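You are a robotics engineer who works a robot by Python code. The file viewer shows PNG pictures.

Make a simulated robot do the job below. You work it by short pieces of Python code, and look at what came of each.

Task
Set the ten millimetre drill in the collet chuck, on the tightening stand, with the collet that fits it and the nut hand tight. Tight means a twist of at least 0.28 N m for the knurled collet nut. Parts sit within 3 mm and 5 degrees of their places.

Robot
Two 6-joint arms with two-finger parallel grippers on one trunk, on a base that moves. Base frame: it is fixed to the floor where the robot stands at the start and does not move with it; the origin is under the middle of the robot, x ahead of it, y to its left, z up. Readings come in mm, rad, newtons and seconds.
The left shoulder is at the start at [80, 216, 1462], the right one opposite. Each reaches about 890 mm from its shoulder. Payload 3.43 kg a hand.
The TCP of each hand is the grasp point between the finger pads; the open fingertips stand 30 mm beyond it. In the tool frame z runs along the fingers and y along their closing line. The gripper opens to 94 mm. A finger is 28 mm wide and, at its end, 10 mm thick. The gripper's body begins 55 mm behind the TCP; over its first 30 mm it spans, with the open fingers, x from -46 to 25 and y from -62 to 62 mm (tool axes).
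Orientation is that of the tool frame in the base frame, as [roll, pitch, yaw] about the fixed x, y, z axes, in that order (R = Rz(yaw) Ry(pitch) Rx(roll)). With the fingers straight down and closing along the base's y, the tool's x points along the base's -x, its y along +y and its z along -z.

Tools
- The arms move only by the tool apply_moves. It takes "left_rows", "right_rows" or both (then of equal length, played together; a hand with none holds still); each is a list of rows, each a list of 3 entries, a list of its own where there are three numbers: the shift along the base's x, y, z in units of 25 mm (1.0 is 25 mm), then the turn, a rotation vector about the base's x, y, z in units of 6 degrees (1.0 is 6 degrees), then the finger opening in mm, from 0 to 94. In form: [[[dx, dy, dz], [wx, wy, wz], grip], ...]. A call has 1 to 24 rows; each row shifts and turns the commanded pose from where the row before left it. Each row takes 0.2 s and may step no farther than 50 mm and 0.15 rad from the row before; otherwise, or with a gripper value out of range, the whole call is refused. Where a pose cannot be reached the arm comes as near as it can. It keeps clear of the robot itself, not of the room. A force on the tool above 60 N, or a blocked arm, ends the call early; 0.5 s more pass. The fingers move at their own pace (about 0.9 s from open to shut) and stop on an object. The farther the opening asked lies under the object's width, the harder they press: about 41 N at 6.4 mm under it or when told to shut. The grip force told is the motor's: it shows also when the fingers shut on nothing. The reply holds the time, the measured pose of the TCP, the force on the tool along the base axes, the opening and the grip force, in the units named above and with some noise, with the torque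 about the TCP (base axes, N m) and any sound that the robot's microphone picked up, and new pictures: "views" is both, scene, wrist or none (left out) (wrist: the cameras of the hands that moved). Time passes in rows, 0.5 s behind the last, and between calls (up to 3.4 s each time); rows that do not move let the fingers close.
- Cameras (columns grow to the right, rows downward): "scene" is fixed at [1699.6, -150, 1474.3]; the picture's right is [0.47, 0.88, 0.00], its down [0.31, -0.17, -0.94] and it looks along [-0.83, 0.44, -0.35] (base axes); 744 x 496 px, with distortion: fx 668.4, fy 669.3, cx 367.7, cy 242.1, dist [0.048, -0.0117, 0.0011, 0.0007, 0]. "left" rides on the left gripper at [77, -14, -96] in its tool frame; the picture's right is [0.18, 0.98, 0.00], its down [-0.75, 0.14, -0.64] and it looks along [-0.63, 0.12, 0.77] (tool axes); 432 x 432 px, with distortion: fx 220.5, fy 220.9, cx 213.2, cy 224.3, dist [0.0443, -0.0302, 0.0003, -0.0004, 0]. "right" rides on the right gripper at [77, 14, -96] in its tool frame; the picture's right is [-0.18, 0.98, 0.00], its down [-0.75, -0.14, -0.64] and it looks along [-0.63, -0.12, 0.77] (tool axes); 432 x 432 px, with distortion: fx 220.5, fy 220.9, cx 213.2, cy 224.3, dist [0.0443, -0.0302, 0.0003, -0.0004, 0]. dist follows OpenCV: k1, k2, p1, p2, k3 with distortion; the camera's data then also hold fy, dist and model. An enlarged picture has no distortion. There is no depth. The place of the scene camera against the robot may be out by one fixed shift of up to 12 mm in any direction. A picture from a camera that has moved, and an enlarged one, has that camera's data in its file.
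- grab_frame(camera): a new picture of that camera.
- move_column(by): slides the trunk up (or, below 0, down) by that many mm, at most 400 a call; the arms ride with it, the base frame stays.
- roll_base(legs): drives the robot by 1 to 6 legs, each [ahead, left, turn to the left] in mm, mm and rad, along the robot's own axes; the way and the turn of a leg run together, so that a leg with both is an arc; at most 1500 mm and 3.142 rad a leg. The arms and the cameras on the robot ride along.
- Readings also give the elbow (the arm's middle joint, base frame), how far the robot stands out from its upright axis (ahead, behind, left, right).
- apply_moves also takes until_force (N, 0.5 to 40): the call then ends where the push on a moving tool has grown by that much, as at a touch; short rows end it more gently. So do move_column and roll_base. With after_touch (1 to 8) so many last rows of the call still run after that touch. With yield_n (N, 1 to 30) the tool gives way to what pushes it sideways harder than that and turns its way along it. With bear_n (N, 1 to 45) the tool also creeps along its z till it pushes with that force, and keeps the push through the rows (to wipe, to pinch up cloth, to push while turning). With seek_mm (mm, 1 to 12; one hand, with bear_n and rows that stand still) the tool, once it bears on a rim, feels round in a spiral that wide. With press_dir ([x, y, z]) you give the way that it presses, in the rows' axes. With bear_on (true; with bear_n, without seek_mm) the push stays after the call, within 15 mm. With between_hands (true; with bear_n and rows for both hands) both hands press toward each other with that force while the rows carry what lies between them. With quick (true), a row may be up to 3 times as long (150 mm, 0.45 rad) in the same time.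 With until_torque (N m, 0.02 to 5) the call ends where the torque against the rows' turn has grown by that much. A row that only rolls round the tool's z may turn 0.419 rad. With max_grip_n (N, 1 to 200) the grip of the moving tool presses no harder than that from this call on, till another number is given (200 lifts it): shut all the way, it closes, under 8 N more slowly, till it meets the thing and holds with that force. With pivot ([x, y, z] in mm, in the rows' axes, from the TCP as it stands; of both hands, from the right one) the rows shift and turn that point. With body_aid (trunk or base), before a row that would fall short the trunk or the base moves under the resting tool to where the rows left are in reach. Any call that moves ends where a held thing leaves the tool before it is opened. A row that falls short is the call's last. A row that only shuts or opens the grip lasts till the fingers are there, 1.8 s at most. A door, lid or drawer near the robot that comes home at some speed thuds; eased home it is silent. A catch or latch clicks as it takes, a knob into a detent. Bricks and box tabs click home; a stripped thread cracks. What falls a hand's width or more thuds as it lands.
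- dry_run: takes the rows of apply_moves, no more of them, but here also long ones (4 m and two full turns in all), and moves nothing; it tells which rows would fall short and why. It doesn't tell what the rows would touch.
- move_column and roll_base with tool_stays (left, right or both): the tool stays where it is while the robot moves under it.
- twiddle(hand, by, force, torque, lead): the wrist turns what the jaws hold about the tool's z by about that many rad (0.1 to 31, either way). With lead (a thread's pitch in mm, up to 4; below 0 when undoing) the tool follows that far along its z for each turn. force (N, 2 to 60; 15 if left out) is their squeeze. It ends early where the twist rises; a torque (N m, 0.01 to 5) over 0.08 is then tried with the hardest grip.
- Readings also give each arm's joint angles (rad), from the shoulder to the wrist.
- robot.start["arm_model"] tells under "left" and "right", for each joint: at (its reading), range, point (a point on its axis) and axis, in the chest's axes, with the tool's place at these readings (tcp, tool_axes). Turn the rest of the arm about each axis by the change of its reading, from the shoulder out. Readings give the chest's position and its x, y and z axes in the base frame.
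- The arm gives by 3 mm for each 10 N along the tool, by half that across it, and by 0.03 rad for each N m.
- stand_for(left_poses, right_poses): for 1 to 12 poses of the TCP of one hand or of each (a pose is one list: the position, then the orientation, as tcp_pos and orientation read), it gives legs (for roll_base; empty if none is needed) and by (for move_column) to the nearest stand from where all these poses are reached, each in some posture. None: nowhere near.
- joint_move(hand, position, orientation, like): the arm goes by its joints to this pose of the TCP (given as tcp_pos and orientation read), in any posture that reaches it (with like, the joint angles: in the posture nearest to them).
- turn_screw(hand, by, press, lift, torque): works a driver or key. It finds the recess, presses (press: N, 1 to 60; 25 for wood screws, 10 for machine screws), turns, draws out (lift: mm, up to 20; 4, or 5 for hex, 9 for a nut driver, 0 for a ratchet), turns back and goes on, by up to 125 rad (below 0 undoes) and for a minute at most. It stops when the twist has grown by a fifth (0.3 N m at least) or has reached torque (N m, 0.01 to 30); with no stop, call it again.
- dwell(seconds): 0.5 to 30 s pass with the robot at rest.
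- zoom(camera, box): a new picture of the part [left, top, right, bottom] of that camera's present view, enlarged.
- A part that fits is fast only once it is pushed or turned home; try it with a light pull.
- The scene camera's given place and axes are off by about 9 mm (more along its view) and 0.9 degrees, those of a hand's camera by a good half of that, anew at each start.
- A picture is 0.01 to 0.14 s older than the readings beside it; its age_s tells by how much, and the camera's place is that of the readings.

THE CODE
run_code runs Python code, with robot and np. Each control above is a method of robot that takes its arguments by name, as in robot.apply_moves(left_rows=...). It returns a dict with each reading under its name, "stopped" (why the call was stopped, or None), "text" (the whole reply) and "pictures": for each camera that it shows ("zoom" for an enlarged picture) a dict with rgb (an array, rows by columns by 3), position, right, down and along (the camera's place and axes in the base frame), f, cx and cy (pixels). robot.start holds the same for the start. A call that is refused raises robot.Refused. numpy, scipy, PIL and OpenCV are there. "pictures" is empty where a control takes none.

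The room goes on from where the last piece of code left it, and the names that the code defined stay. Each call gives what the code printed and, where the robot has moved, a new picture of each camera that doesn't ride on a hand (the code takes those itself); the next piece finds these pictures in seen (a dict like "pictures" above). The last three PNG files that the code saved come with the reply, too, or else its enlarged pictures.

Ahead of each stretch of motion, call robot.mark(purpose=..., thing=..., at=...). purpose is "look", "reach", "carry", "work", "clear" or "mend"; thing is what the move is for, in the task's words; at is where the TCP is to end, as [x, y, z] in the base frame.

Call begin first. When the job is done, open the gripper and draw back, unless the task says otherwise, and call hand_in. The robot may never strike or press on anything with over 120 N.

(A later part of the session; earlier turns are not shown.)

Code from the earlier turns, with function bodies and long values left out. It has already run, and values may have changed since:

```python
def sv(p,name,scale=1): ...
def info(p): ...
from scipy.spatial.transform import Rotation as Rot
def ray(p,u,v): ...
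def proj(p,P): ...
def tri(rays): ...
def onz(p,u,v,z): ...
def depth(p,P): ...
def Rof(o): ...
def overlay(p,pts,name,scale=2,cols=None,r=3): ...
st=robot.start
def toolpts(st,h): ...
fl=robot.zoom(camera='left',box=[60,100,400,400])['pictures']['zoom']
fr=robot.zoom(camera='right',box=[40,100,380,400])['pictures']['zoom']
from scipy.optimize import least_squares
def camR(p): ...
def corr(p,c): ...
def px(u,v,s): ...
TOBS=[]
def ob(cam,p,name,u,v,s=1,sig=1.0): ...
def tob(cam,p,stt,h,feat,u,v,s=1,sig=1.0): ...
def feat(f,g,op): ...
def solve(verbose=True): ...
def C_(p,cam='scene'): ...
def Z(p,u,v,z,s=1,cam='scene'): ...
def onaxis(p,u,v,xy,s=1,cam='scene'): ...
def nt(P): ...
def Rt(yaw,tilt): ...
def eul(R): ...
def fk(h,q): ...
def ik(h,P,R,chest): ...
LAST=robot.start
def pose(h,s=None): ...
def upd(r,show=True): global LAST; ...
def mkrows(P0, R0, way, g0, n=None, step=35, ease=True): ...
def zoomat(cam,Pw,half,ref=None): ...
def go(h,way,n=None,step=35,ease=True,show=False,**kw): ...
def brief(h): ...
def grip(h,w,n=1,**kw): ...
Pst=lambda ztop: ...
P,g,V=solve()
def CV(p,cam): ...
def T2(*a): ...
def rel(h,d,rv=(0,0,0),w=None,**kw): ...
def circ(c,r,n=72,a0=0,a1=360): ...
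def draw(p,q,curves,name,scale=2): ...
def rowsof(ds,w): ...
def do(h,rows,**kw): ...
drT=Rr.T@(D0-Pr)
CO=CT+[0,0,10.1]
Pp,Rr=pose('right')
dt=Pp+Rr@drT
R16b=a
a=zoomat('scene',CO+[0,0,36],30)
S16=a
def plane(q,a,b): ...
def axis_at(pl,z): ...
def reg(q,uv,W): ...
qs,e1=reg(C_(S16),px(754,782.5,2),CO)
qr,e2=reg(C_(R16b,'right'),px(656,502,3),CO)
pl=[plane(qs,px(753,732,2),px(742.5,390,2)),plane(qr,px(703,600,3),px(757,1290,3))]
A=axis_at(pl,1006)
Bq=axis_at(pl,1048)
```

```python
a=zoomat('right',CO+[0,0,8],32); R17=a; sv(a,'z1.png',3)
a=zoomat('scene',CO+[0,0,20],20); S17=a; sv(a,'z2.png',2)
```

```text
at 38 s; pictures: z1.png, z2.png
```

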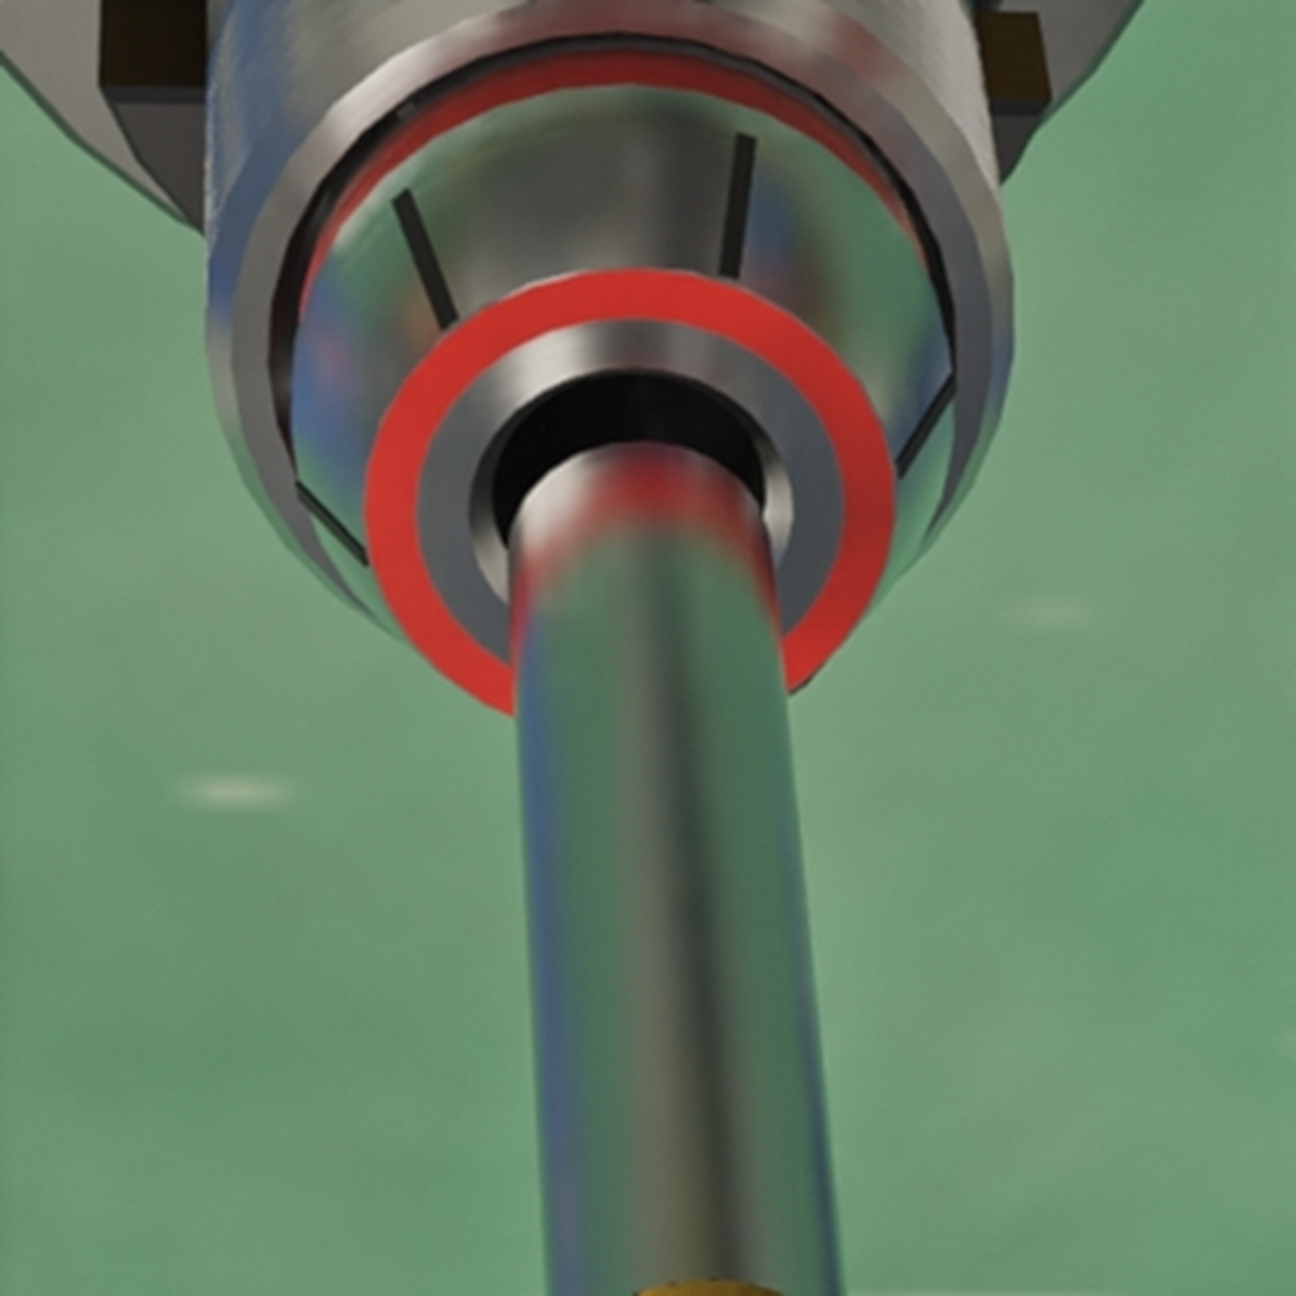

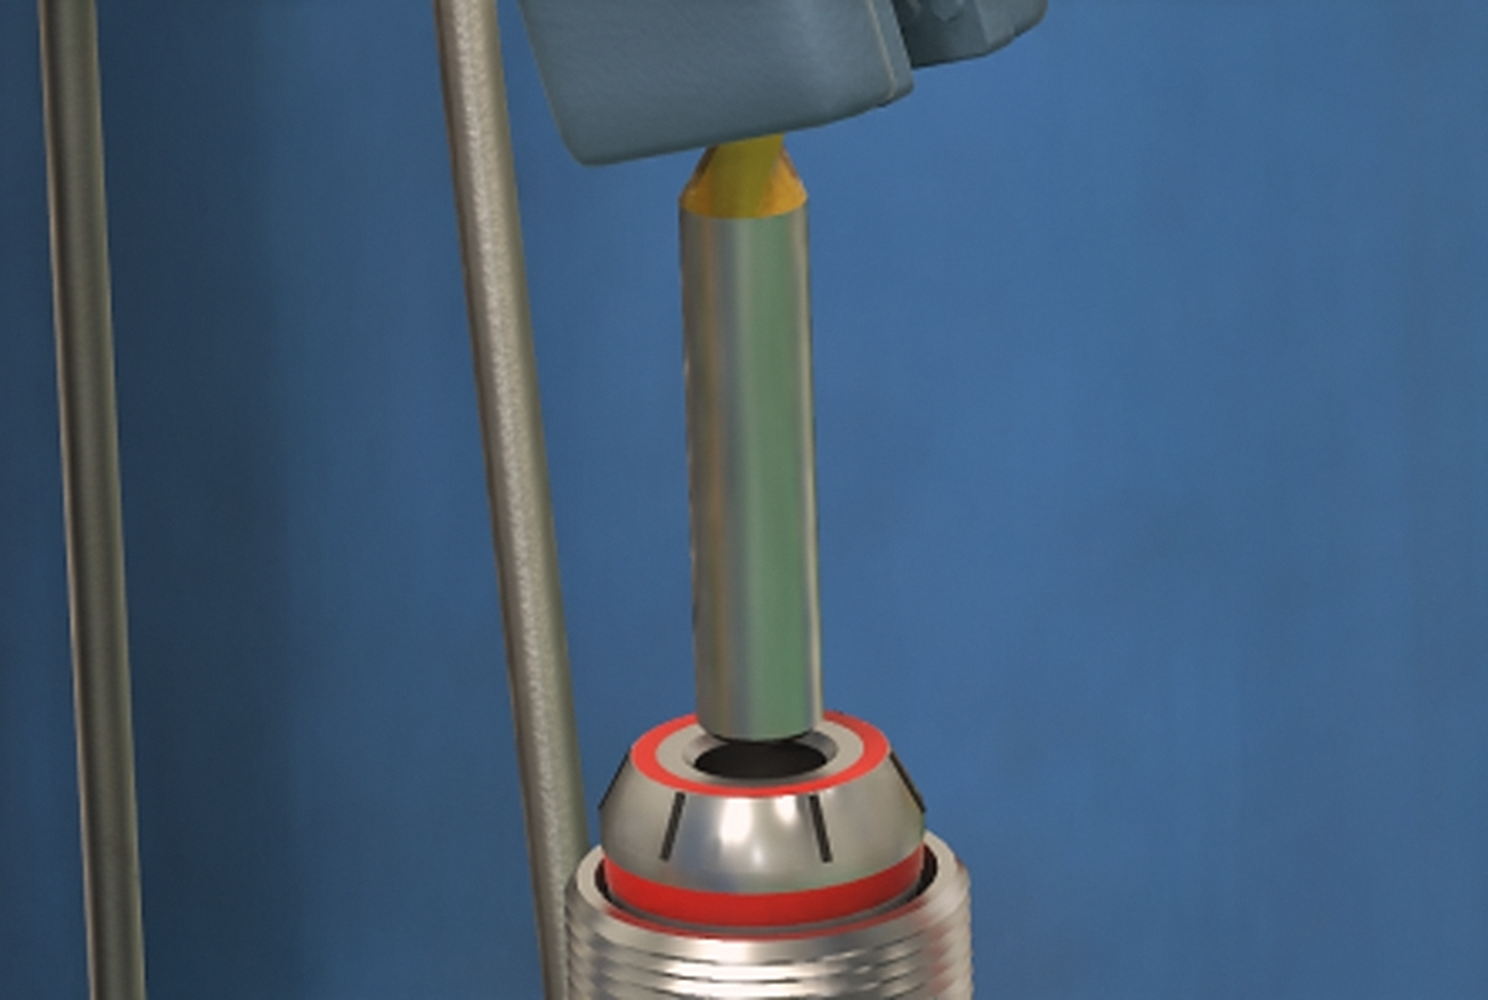

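```python
s18=do('right',rowsof([[.2,-.1,-2],[0,0,-2.5],[0,0,-3.5]]+[[-.04,0,-4.5]]*5+[[0,0,-3]]*2+[[0,0,-2]]*6,0),until_force=6)
a=robot.zoom(camera='right',box=[150,110,280,240])['pictures']['zoom']; R18=a; sv(a,'z1.png',2)
a=zoomat('scene',CO+[0,0,20],20); S18=a; sv(a,'z2.png',2)
```

```text
right t 41.7 stop stopped in row 16 (right hand): the force on the tool changed by as much as was asked; the commanded pose now lies on the row's line, as far along as the tool got P [ 554.5  340.6 1039.6] yaw 31.69 tilt 18.28 roll -0.09 F [0.8, 0.2, 1.6] M [0.02, 0.04, -0.01] w 8.7 gf 41.2 chest 1462.1
   stopped in row 16 (right hand): the force on the tool changed by as much as was asked; the commanded pose now lies on the row's line, as far along as the tool got
at 42 s; pictures: scene, z1.png, z2.png
```

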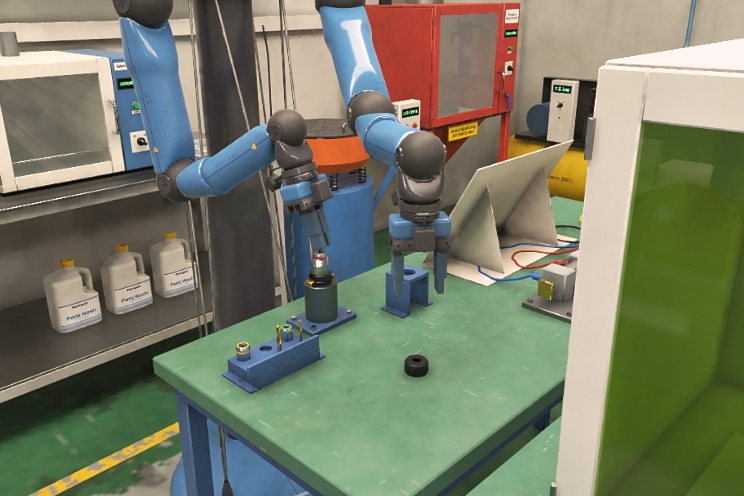

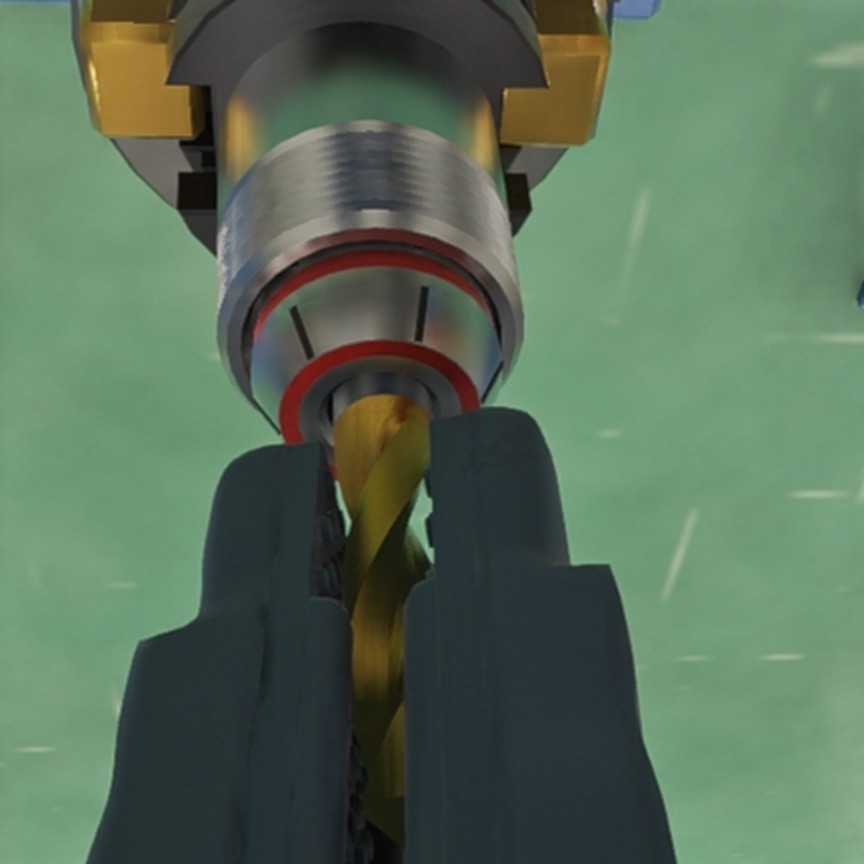

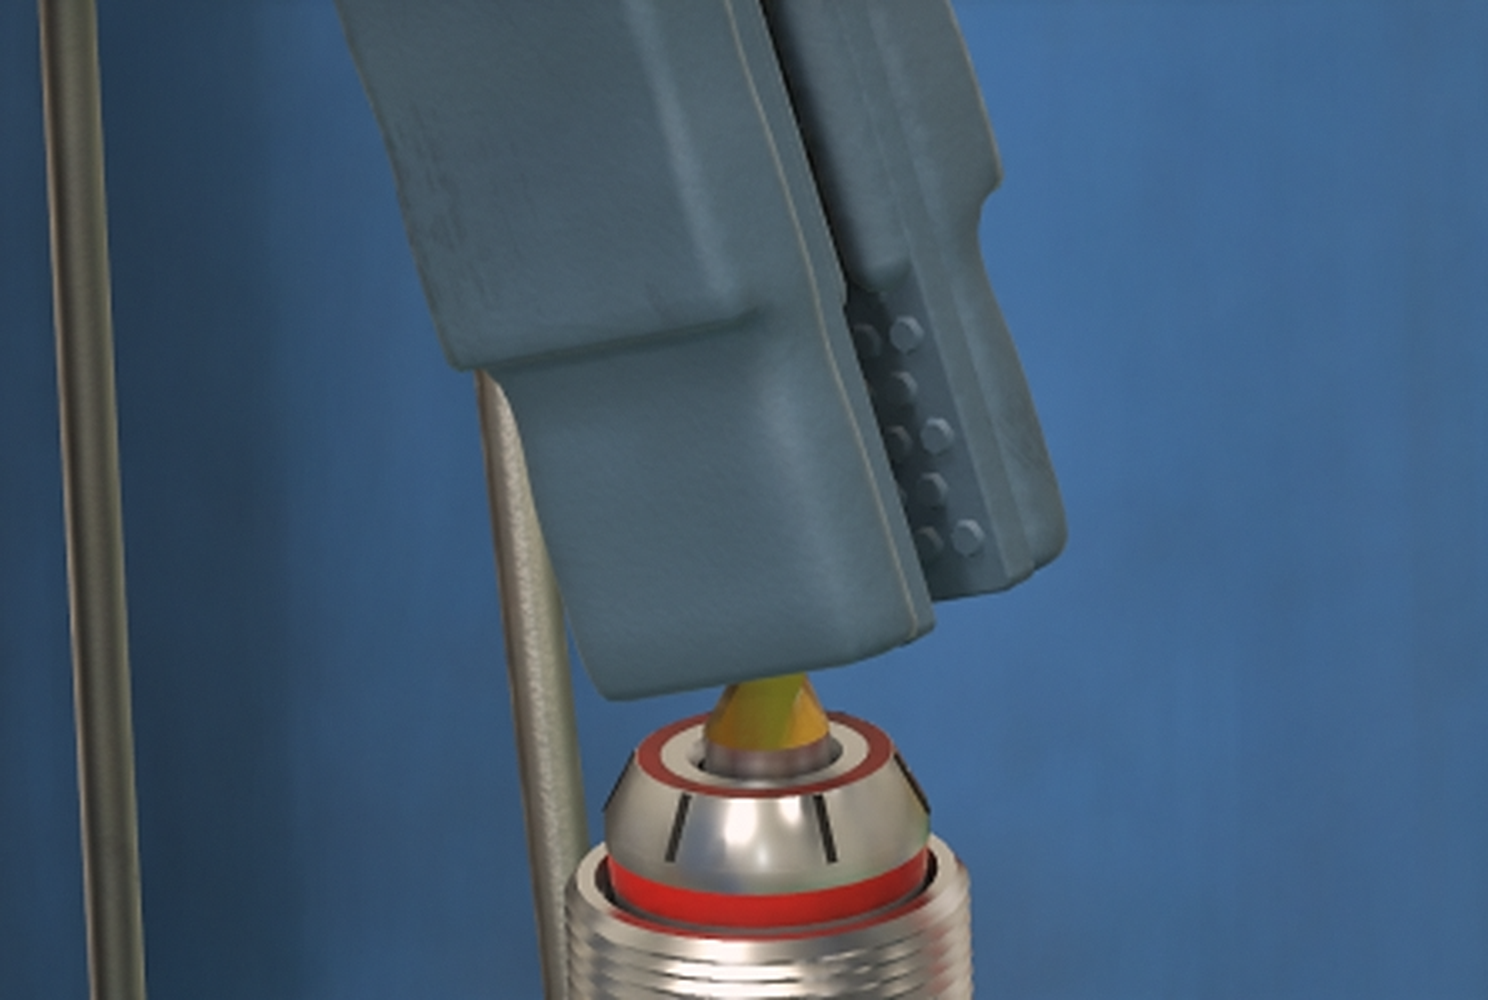

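```python
P0,R0_=pose('right')
Ppark=np.array([515,150,1065.]); Rpark=Rt(38,24)
way=[(P0+[-20,-12,24],R0_,32),(P0+[-44,-45,34],Rt(33,21),32),(Ppark,Rpark,32)]
t=robot.dry_run(right_rows=mkrows(P0,R0_,way,32,n=10))['text']; print(t)
# clearance of fingers from the drill along this way
rows=mkrows(P0,R0_,way,32,n=60); Pp=P0.copy();Rr=R0_.copy(); m=1e9
F=np.array([[x,y,z] for x in np.linspace(-15,15,7) for y in(-30,-16,16,30) for z in np.linspace(-55,30,18)])
for r in rows:
    Pp=Pp+np.array(r[0])*25; Rr=Rot.from_rotvec(np.radians(np.array(r[1])*6)).as_matrix()@Rr
    W=F@Rr.T+Pp; dd=np.hypot(np.maximum(np.linalg.norm(W[:,:2]-CO[:2],axis=1)-5,0),np.maximum(W[:,2]-1049,0)); m=min(m,dd.min())
print('min clearance',m)
if t.startswith('every') and m>5:
    robot.mark(purpose='clear',thing='ten millimetre drill',at=Ppark.tolist())
    grip('right',32)
    s19=go('right',way,n=10)
    robot.mark(purpose='reach',thing='knurled collet nut',at=[813.3,408.4,883.5])
    s20=upd(robot.move_column(by=-115),False); brief('left'); brief('right')
```

```text
every row is in reach
min clearance 10.078927895093598
right t 42.7 stop None P [ 554.9  340.5 1039.2] yaw 31.58 tilt 18.28 roll -0.09 F [-0.4, 1.2, 0.3] M [0.0, 0.01, -0.03] w 31.6 gf 0.0 chest 1462.1
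   left_mean force: [-0.06, -0.08, -0.33]
   right_mean force: [-0.15, -0.06, 0.79]
right t 45.2 stop None P [ 514.8  148.7 1066. ] yaw 37.78 tilt 24.18 roll -0.03 F [0.9, 0.2, 0.1] M [-0.02, 0.0, -0.01] w 31.6 gf 0.0 chest 1462.1
left t 47.1 stop None P [810.3 409.3 916.2] yaw -19.86 tilt -0.17 roll 0.15 F [0.3, 1.0, 0.1] M [0.02, -0.03, -0.02] w 59.4 gf 0.1 chest 1346.7
right t 47.1 stop None P [515.1 148.7 953.1] yaw 38.24 tilt 24.06 roll -0.03 F [-0.3, -0.5, -0.1] M [0.02, -0.01, 0.02] w 31.6 gf 0.0 chest 1346.7
at 47 s; pictures: scene
```

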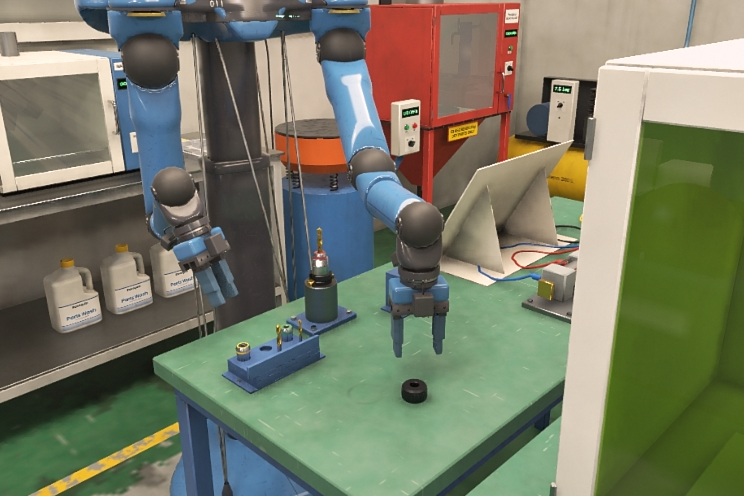

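```python
a=robot.zoom(camera='left',box=[130,90,310,270])['pictures']['zoom']; L20=a
cur=[(circ(P['nut'],8),'red'),(circ(P['nut']-[0,0,22],21),'red')]
draw(a,C_(a,'left'),cur,'z1.png',2.5)
a=zoomat('scene',P['nut']+[0,0,10],28); draw(a,C_(a),cur,'z2.png',1.5)
a=zoomat('scene',CO+[0,0,20],20); S20=a; draw(a,C_(a),[(np.array([CO+[0,0,z] for z in range(0,55,5)]),'red')],'z3.png',2)
```

```text
at 47 s; pictures: z1.png, z2.png, z3.png
```

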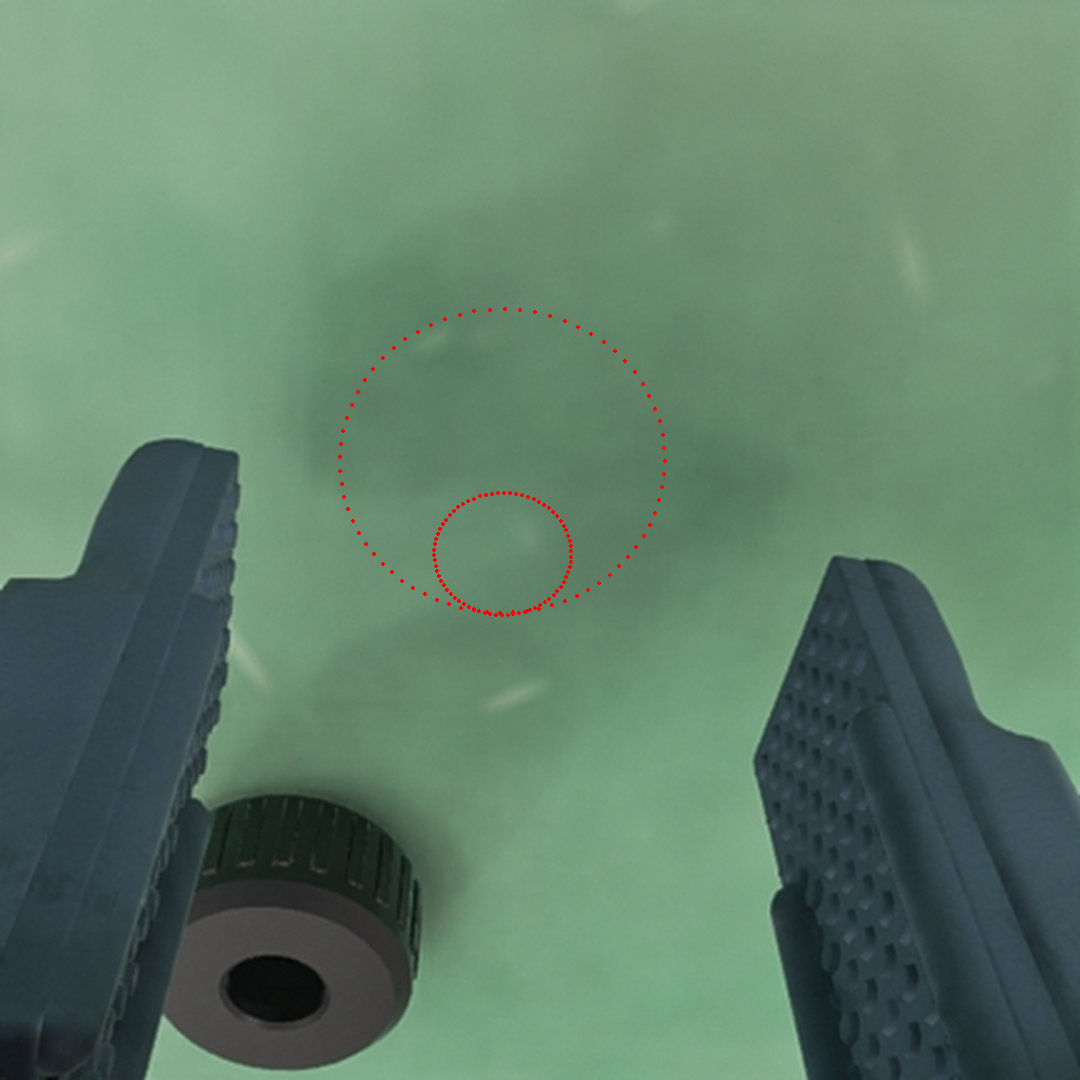

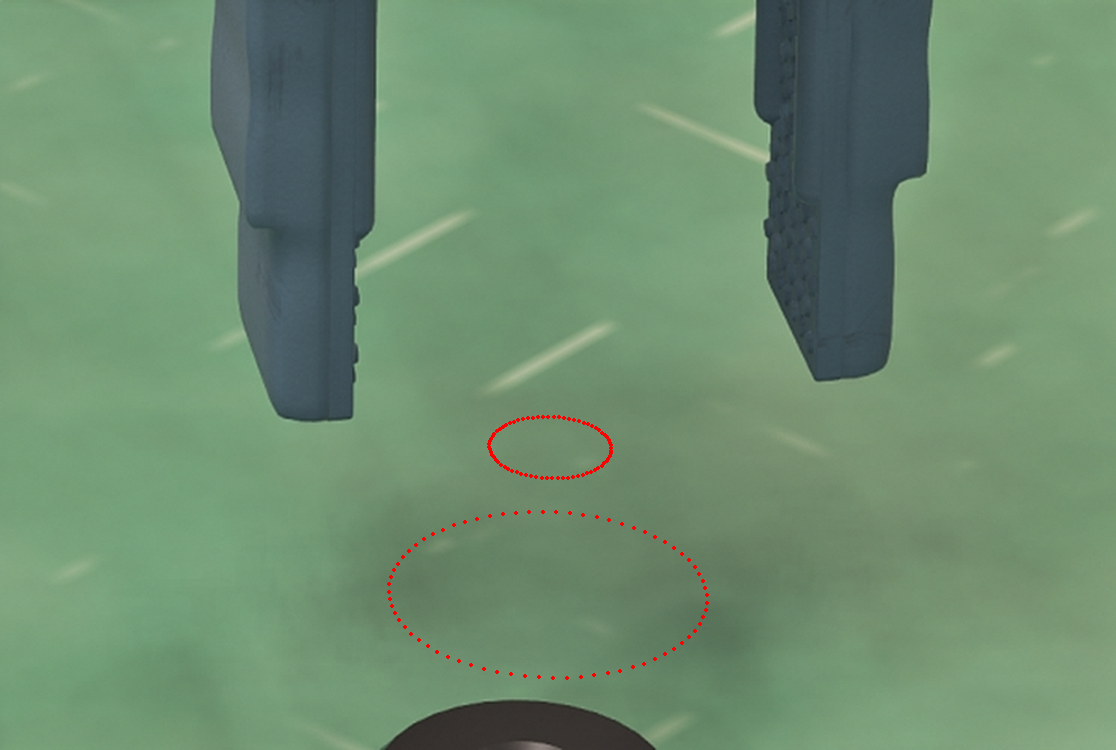

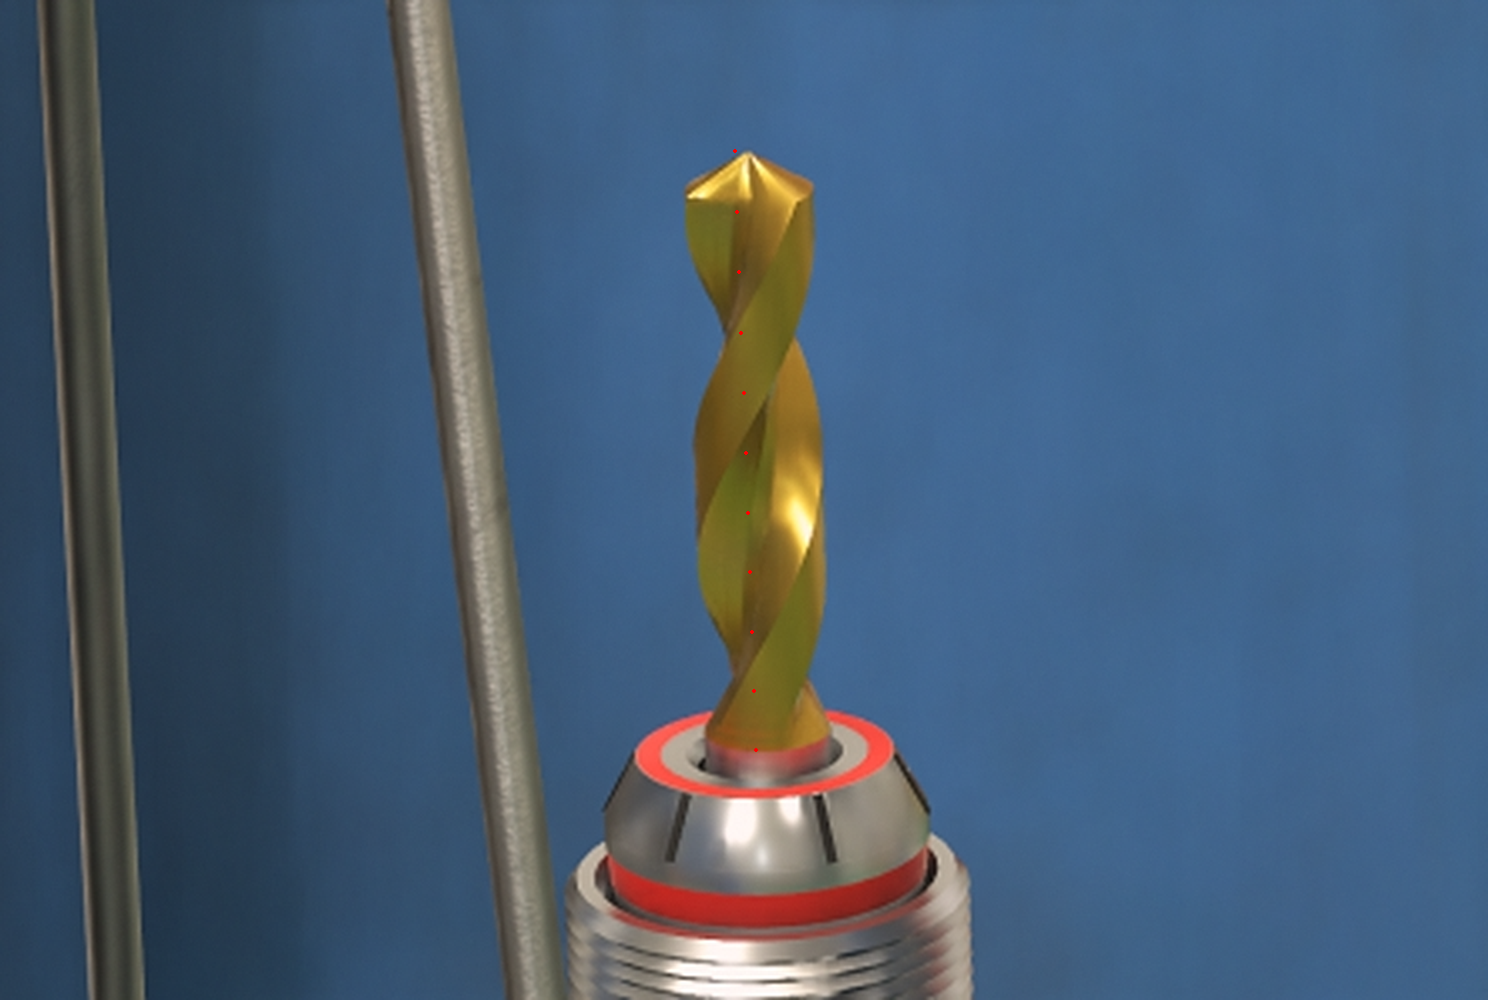

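```python
print(s20['text'])
a=robot.zoom(camera='scene',box=[384,370,444,410])['pictures']['zoom']; S21=a
N=Z(L20,275,995,872.1,2.5,'left'); print(N)
cur=[(circ(N,8),'red'),(circ(N-[0,0,22],21),'red')]
draw(a,C_(a),cur,'z1.png',2)
a=robot.zoom(camera='scene',box=[200,215,480,410])['pictures']['zoom']; sv(a,'z2.png',2)
ch=np.array(LAST['chest position'])
print(np.linalg.norm((N-ch-[80,216,0])[:2]))
```

```text
time: 47.1
left_tcp_pos: [810.3, 409.3, 916.2]
left_orientation: [3.139, -0.003, 2.795]
left_wrist_force: [0.3, 1.0, 0.1]
left_moment: [0.02, -0.03, -0.02]
left_grip_width: 59.4
left_finger_force: 0.1
left_joint angles: [-0.241, 0.833, 0.0, 0.826, -0.003, -1.662, -0.099]
left_elbow: [500.5, 489.2, 1131.0]
right_tcp_pos: [515.1, 148.7, 953.1]
right_orientation: [-3.141, 0.42, -2.474]
right_wrist_force: [-0.3, -0.5, -0.1]
right_moment: [0.02, -0.01, 0.02]
right_grip_width: 31.6
right_finger_force: 0.0
right_joint angles: [0.12, -0.227, 0.0, 2.412, 0.309, -1.866, -0.656]
right_elbow: [169.9, 132.8, 984.5]
trunk travel left (down, up): [-679.0, 161.0]
robot x, y, heading: [137.2, 343.6, -0.001]
stands out: [723.0, 383.0, 367.0, 364.0]
chest position: [135.4, 342.0, 1346.7]
chest axes: [[1.0, -0.0052, -0.0001], [0.0052, 1.0, 0.0], [0.0001, 0.0, 1.0]]
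[881.99 362.04 872.1 ]
694.7953157025095
at 47 s; pictures: z1.png, z2.png
```

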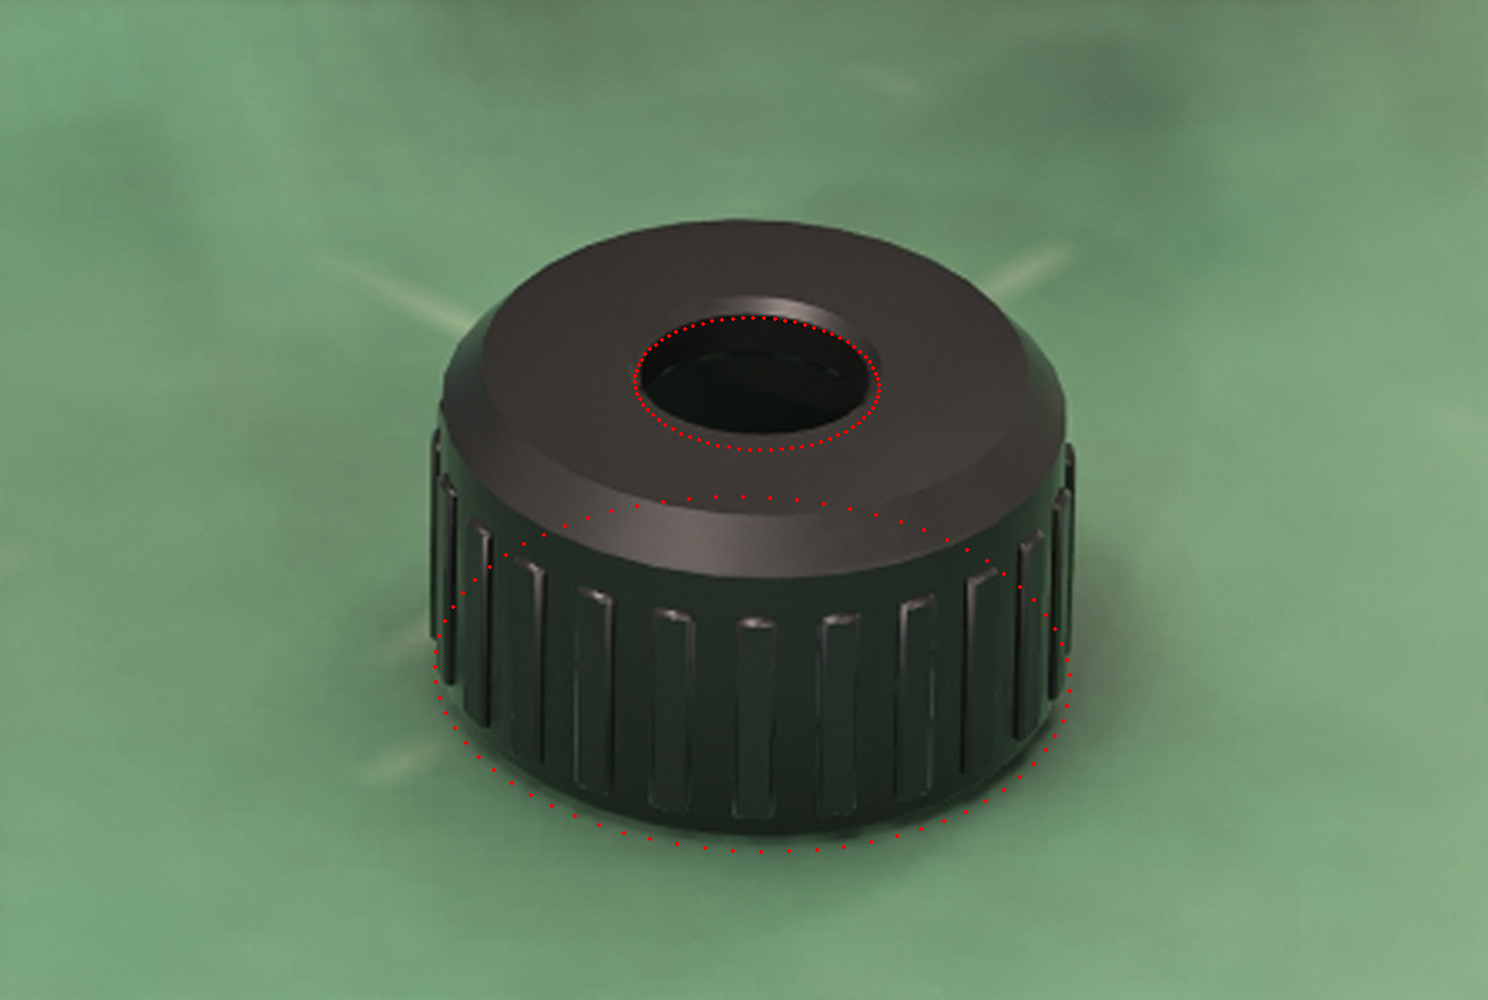

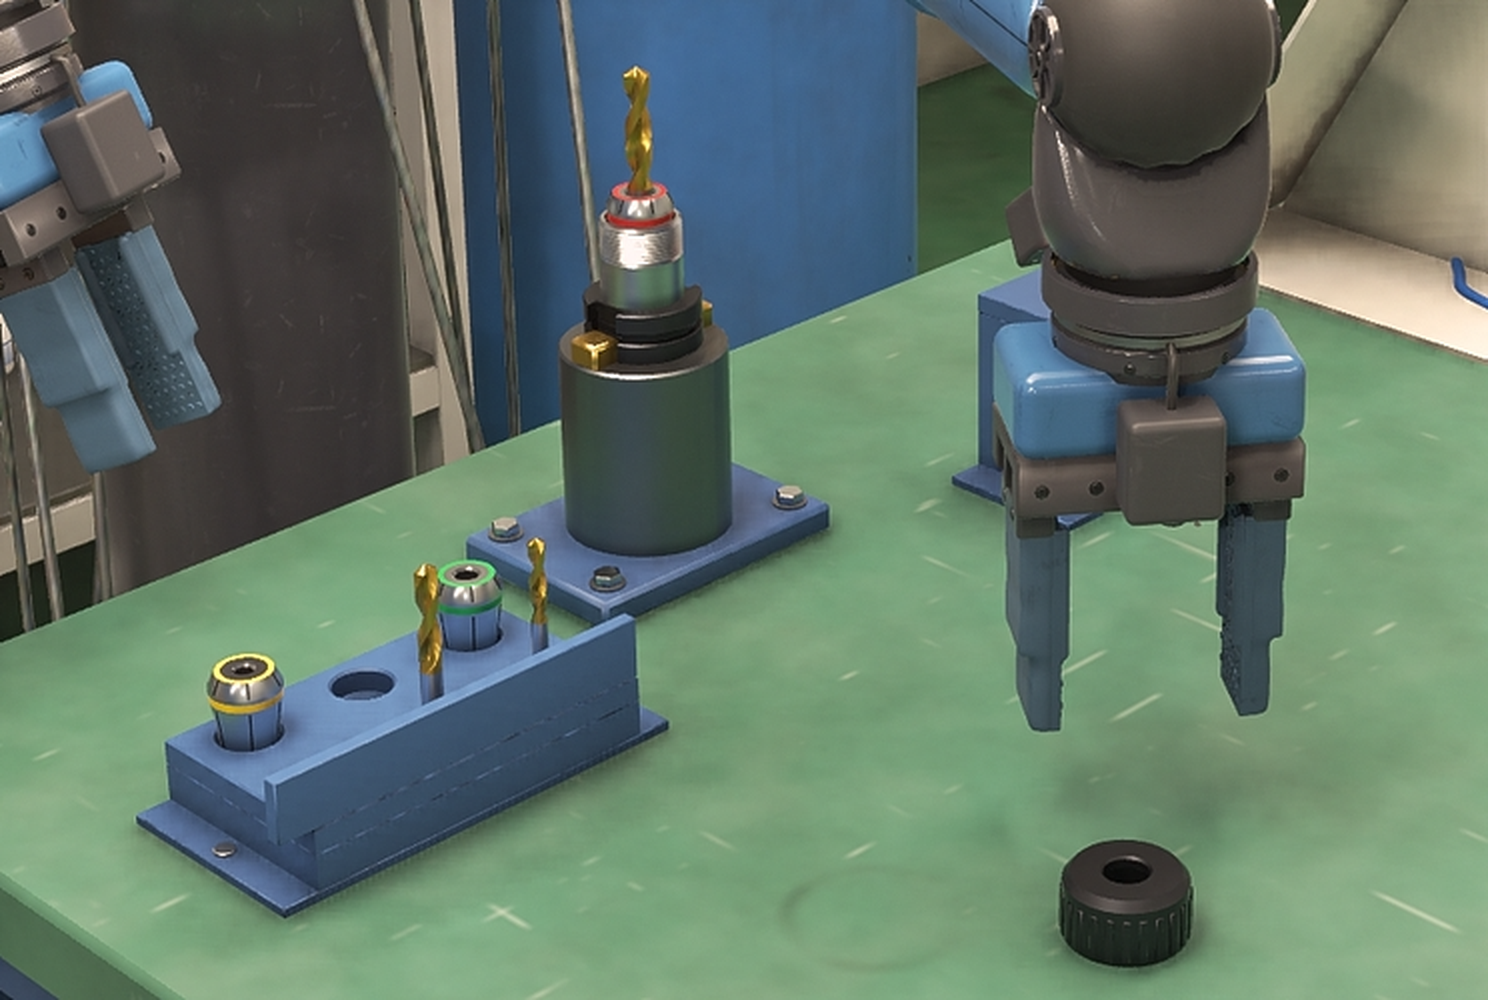

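```python
N,_=tri([ray(C_(S21),*px(756,364,2)),ray(C_(L20,'left'),*px(275,992,2.5))]); print(N,_)
robot.mark(purpose='reach',thing='knurled collet nut',at=[round(N[0],1),round(N[1],1),883.5])
d=N-pose('left')[0]
s22=upd(robot.roll_base(legs=[[round(d[0],1),round(d[1],1),0]]),False); brief('left'); brief('right'); print(LAST['robot x, y, heading'])
```

```text
[880.75 362.58 872.73] [0.12, 0.12]
left t 48.6 stop None P [877.6 363.8 916.7] yaw -19.86 tilt -0.11 roll 0.15 F [-0.3, -0.6, -0.7] M [-0.01, 0.0, -0.02] w 59.4 gf 0.2 chest 1347.9
right t 48.6 stop None P [581.9 104.1 952.1] yaw 38.42 tilt 24.06 roll -0.14 F [-0.5, 0.4, 0.0] M [-0.03, -0.02, -0.04] w 31.6 gf 0.1 chest 1347.9
[206.0, 292.4, -0.005]
at 49 s; pictures: scene
```

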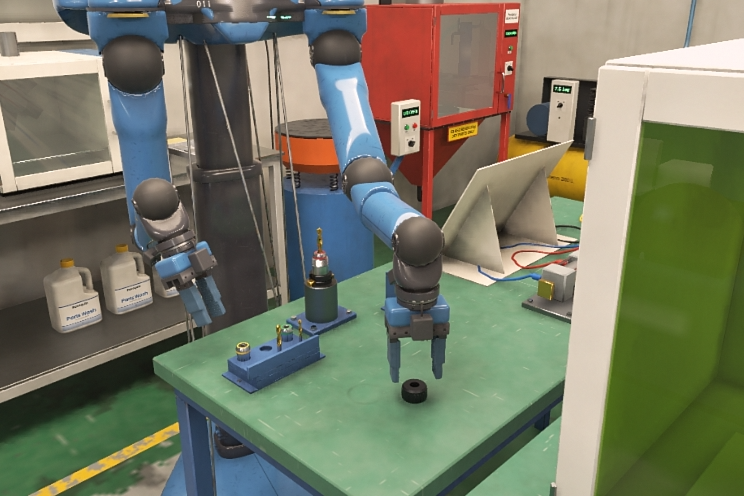

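```python
a=robot.zoom(camera='left',box=[130,90,310,270])['pictures']['zoom']; L22=a
cur=[(circ(N,8),'red'),(circ(N-[0,0,22.5],21),'red')]
draw(a,C_(a,'left'),cur,'z1.png',2.5)
a=zoomat('scene',N+[0,0,10],28); S22=a; draw(a,C_(a),cur,'z2.png',1.5)
print(L20['position'],L22['position'])
```

```text
[ 735.9  421.  1013.9] [ 801.3  377.  1012.8]
at 49 s; pictures: z1.png, z2.png
```

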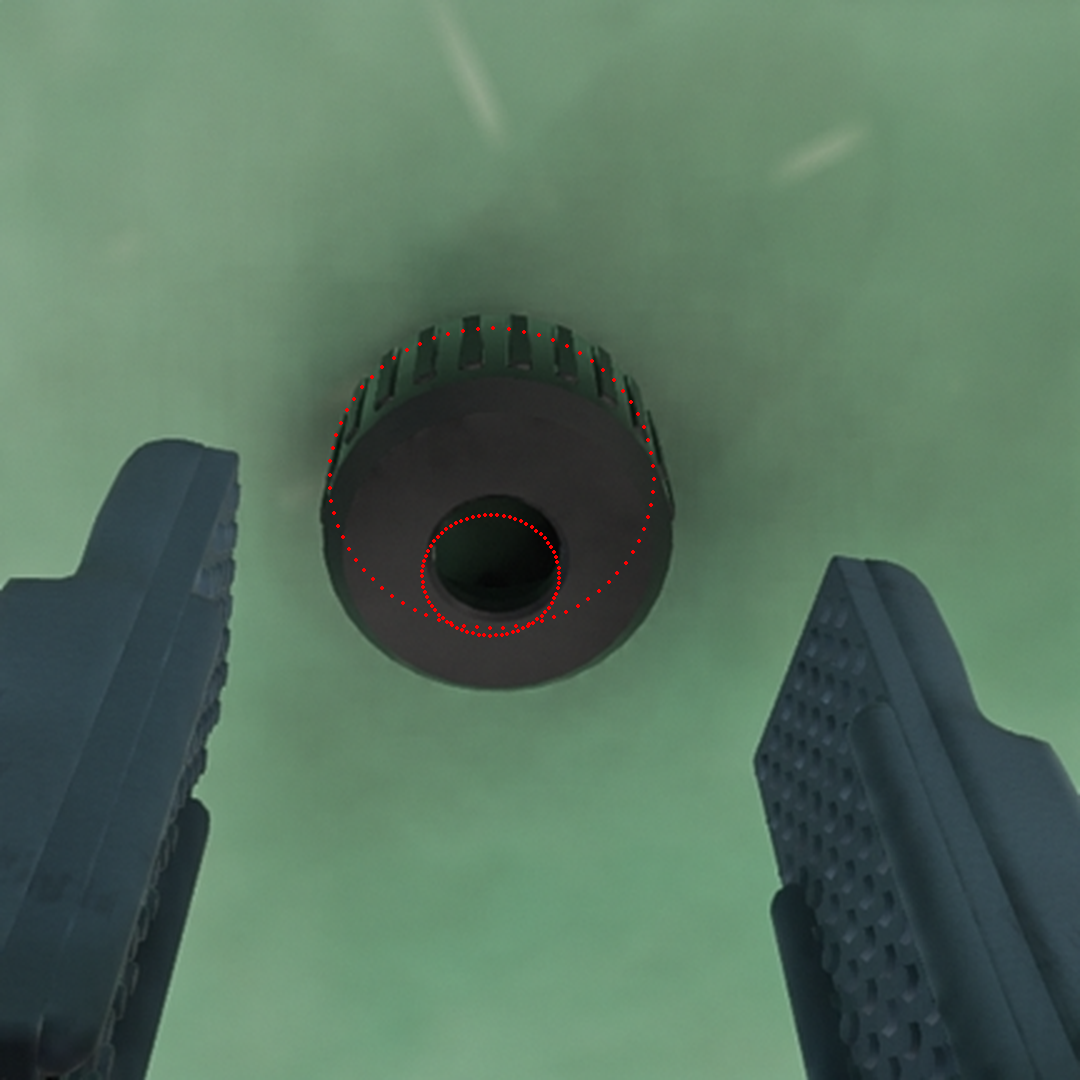

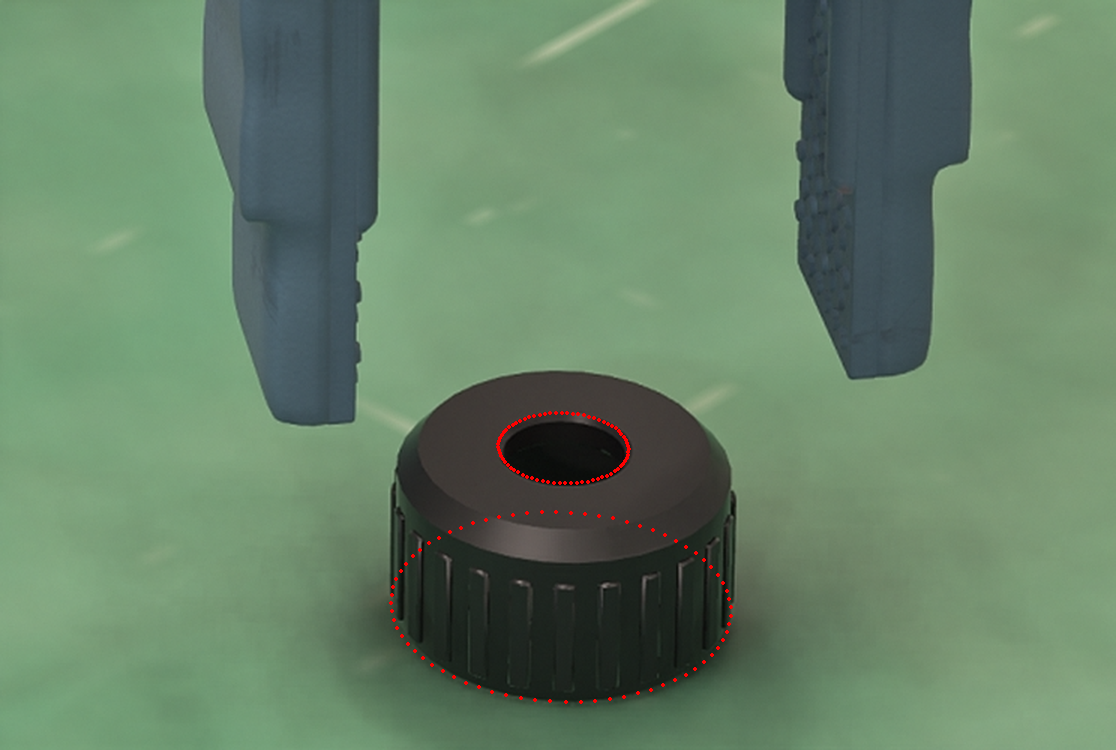

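```python
def toolcam(h,p):
    # camera p with its pose expressed in the tool frame
    s,p0=(st,fl) if h=='left' else (st,fr)
    obs=[o for o in TOBS if o[0]==h]
    Pp,Rr=pose(h,s); q=C_(p0,h); q=dict(q); q['position']=Rr.T@(q['position']-Pp)
    for k in('right','down','along'): q[k]=Rr.T@q[k]
    f=lambda c: np.r_[np.concatenate([proj(corr(q,c),feat(o[4],g,s[h+'_grip_width']))[0]-o[5] for o in obs])/.5,c/[1,1,1,.002,.002,.002]]
    q=corr(q,least_squares(f,np.zeros(6)).x)
    out=dict(p)
    for k in('position','right','down','along'): out[k]=q[k]
    return out
tq=toolcam('left',L22); print(tq['position'])
Pp,Rr=pose('left')
# solve TCP from fingertip pixels in scene + nut pixel in hand camera
def f(x):
    r=[]
    for ft,u,v in[(('tip',-1,-1),355,421),(('tip',-1,1),850,378),(('tip',1,1),798,262)]:
        r+=list(proj(C_(S22),Rr@feat(ft,g,59.4)+x)[0]-px(u,v,1.5))
    r+=list(2*(proj(tq,Rr.T@(N-x))[0]-px(497,558,2.5)))
    return r
s=least_squares(f,Pp); print(s.x,s.fun,N-s.x)
d=np.r_[(N-s.x)[:2],883.6-s.x[2]]
rows=mkrows(Pp,Rr,[(Pp+d,Rt(-19.9,0),54)],60,n=4)
t=robot.dry_run(left_rows=rows)['text']; print(t)
if t.startswith('every') and np.linalg.norm(d[:2])<5:
    s23=do('left',rows)
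    a=robot.zoom(camera='left',box=[130,110,310,290])['pictures']['zoom']; L23=a
    draw(a,toolcam('left',a),[(circ([0,0,11],8),'red'),(circ([0,0,33.5],21),'red')],'z1.png',2.5)
    a=zoomat('scene',N+[0,0,10],28); S23=a; sv(a,'z2.png',1.5)
```

```text
[ 74.3  -15.58 -93.24]
[880.47 364.82 917.11] [-0.37 -0.06  0.07  0.01  0.58 -0.    0.19  0.09] [  0.28  -2.24 -44.38]
every row is in reach
left t 49.9 stop None P [879.8 360.1 882.3] yaw -19.74 tilt -0.40 roll 0.03 F [-0.7, 0.2, -0.7] M [-0.02, -0.03, 0.04] w 55.2 gf 0.1 chest 1346.7
at 50 s; pictures: scene, z1.png, z2.png
```

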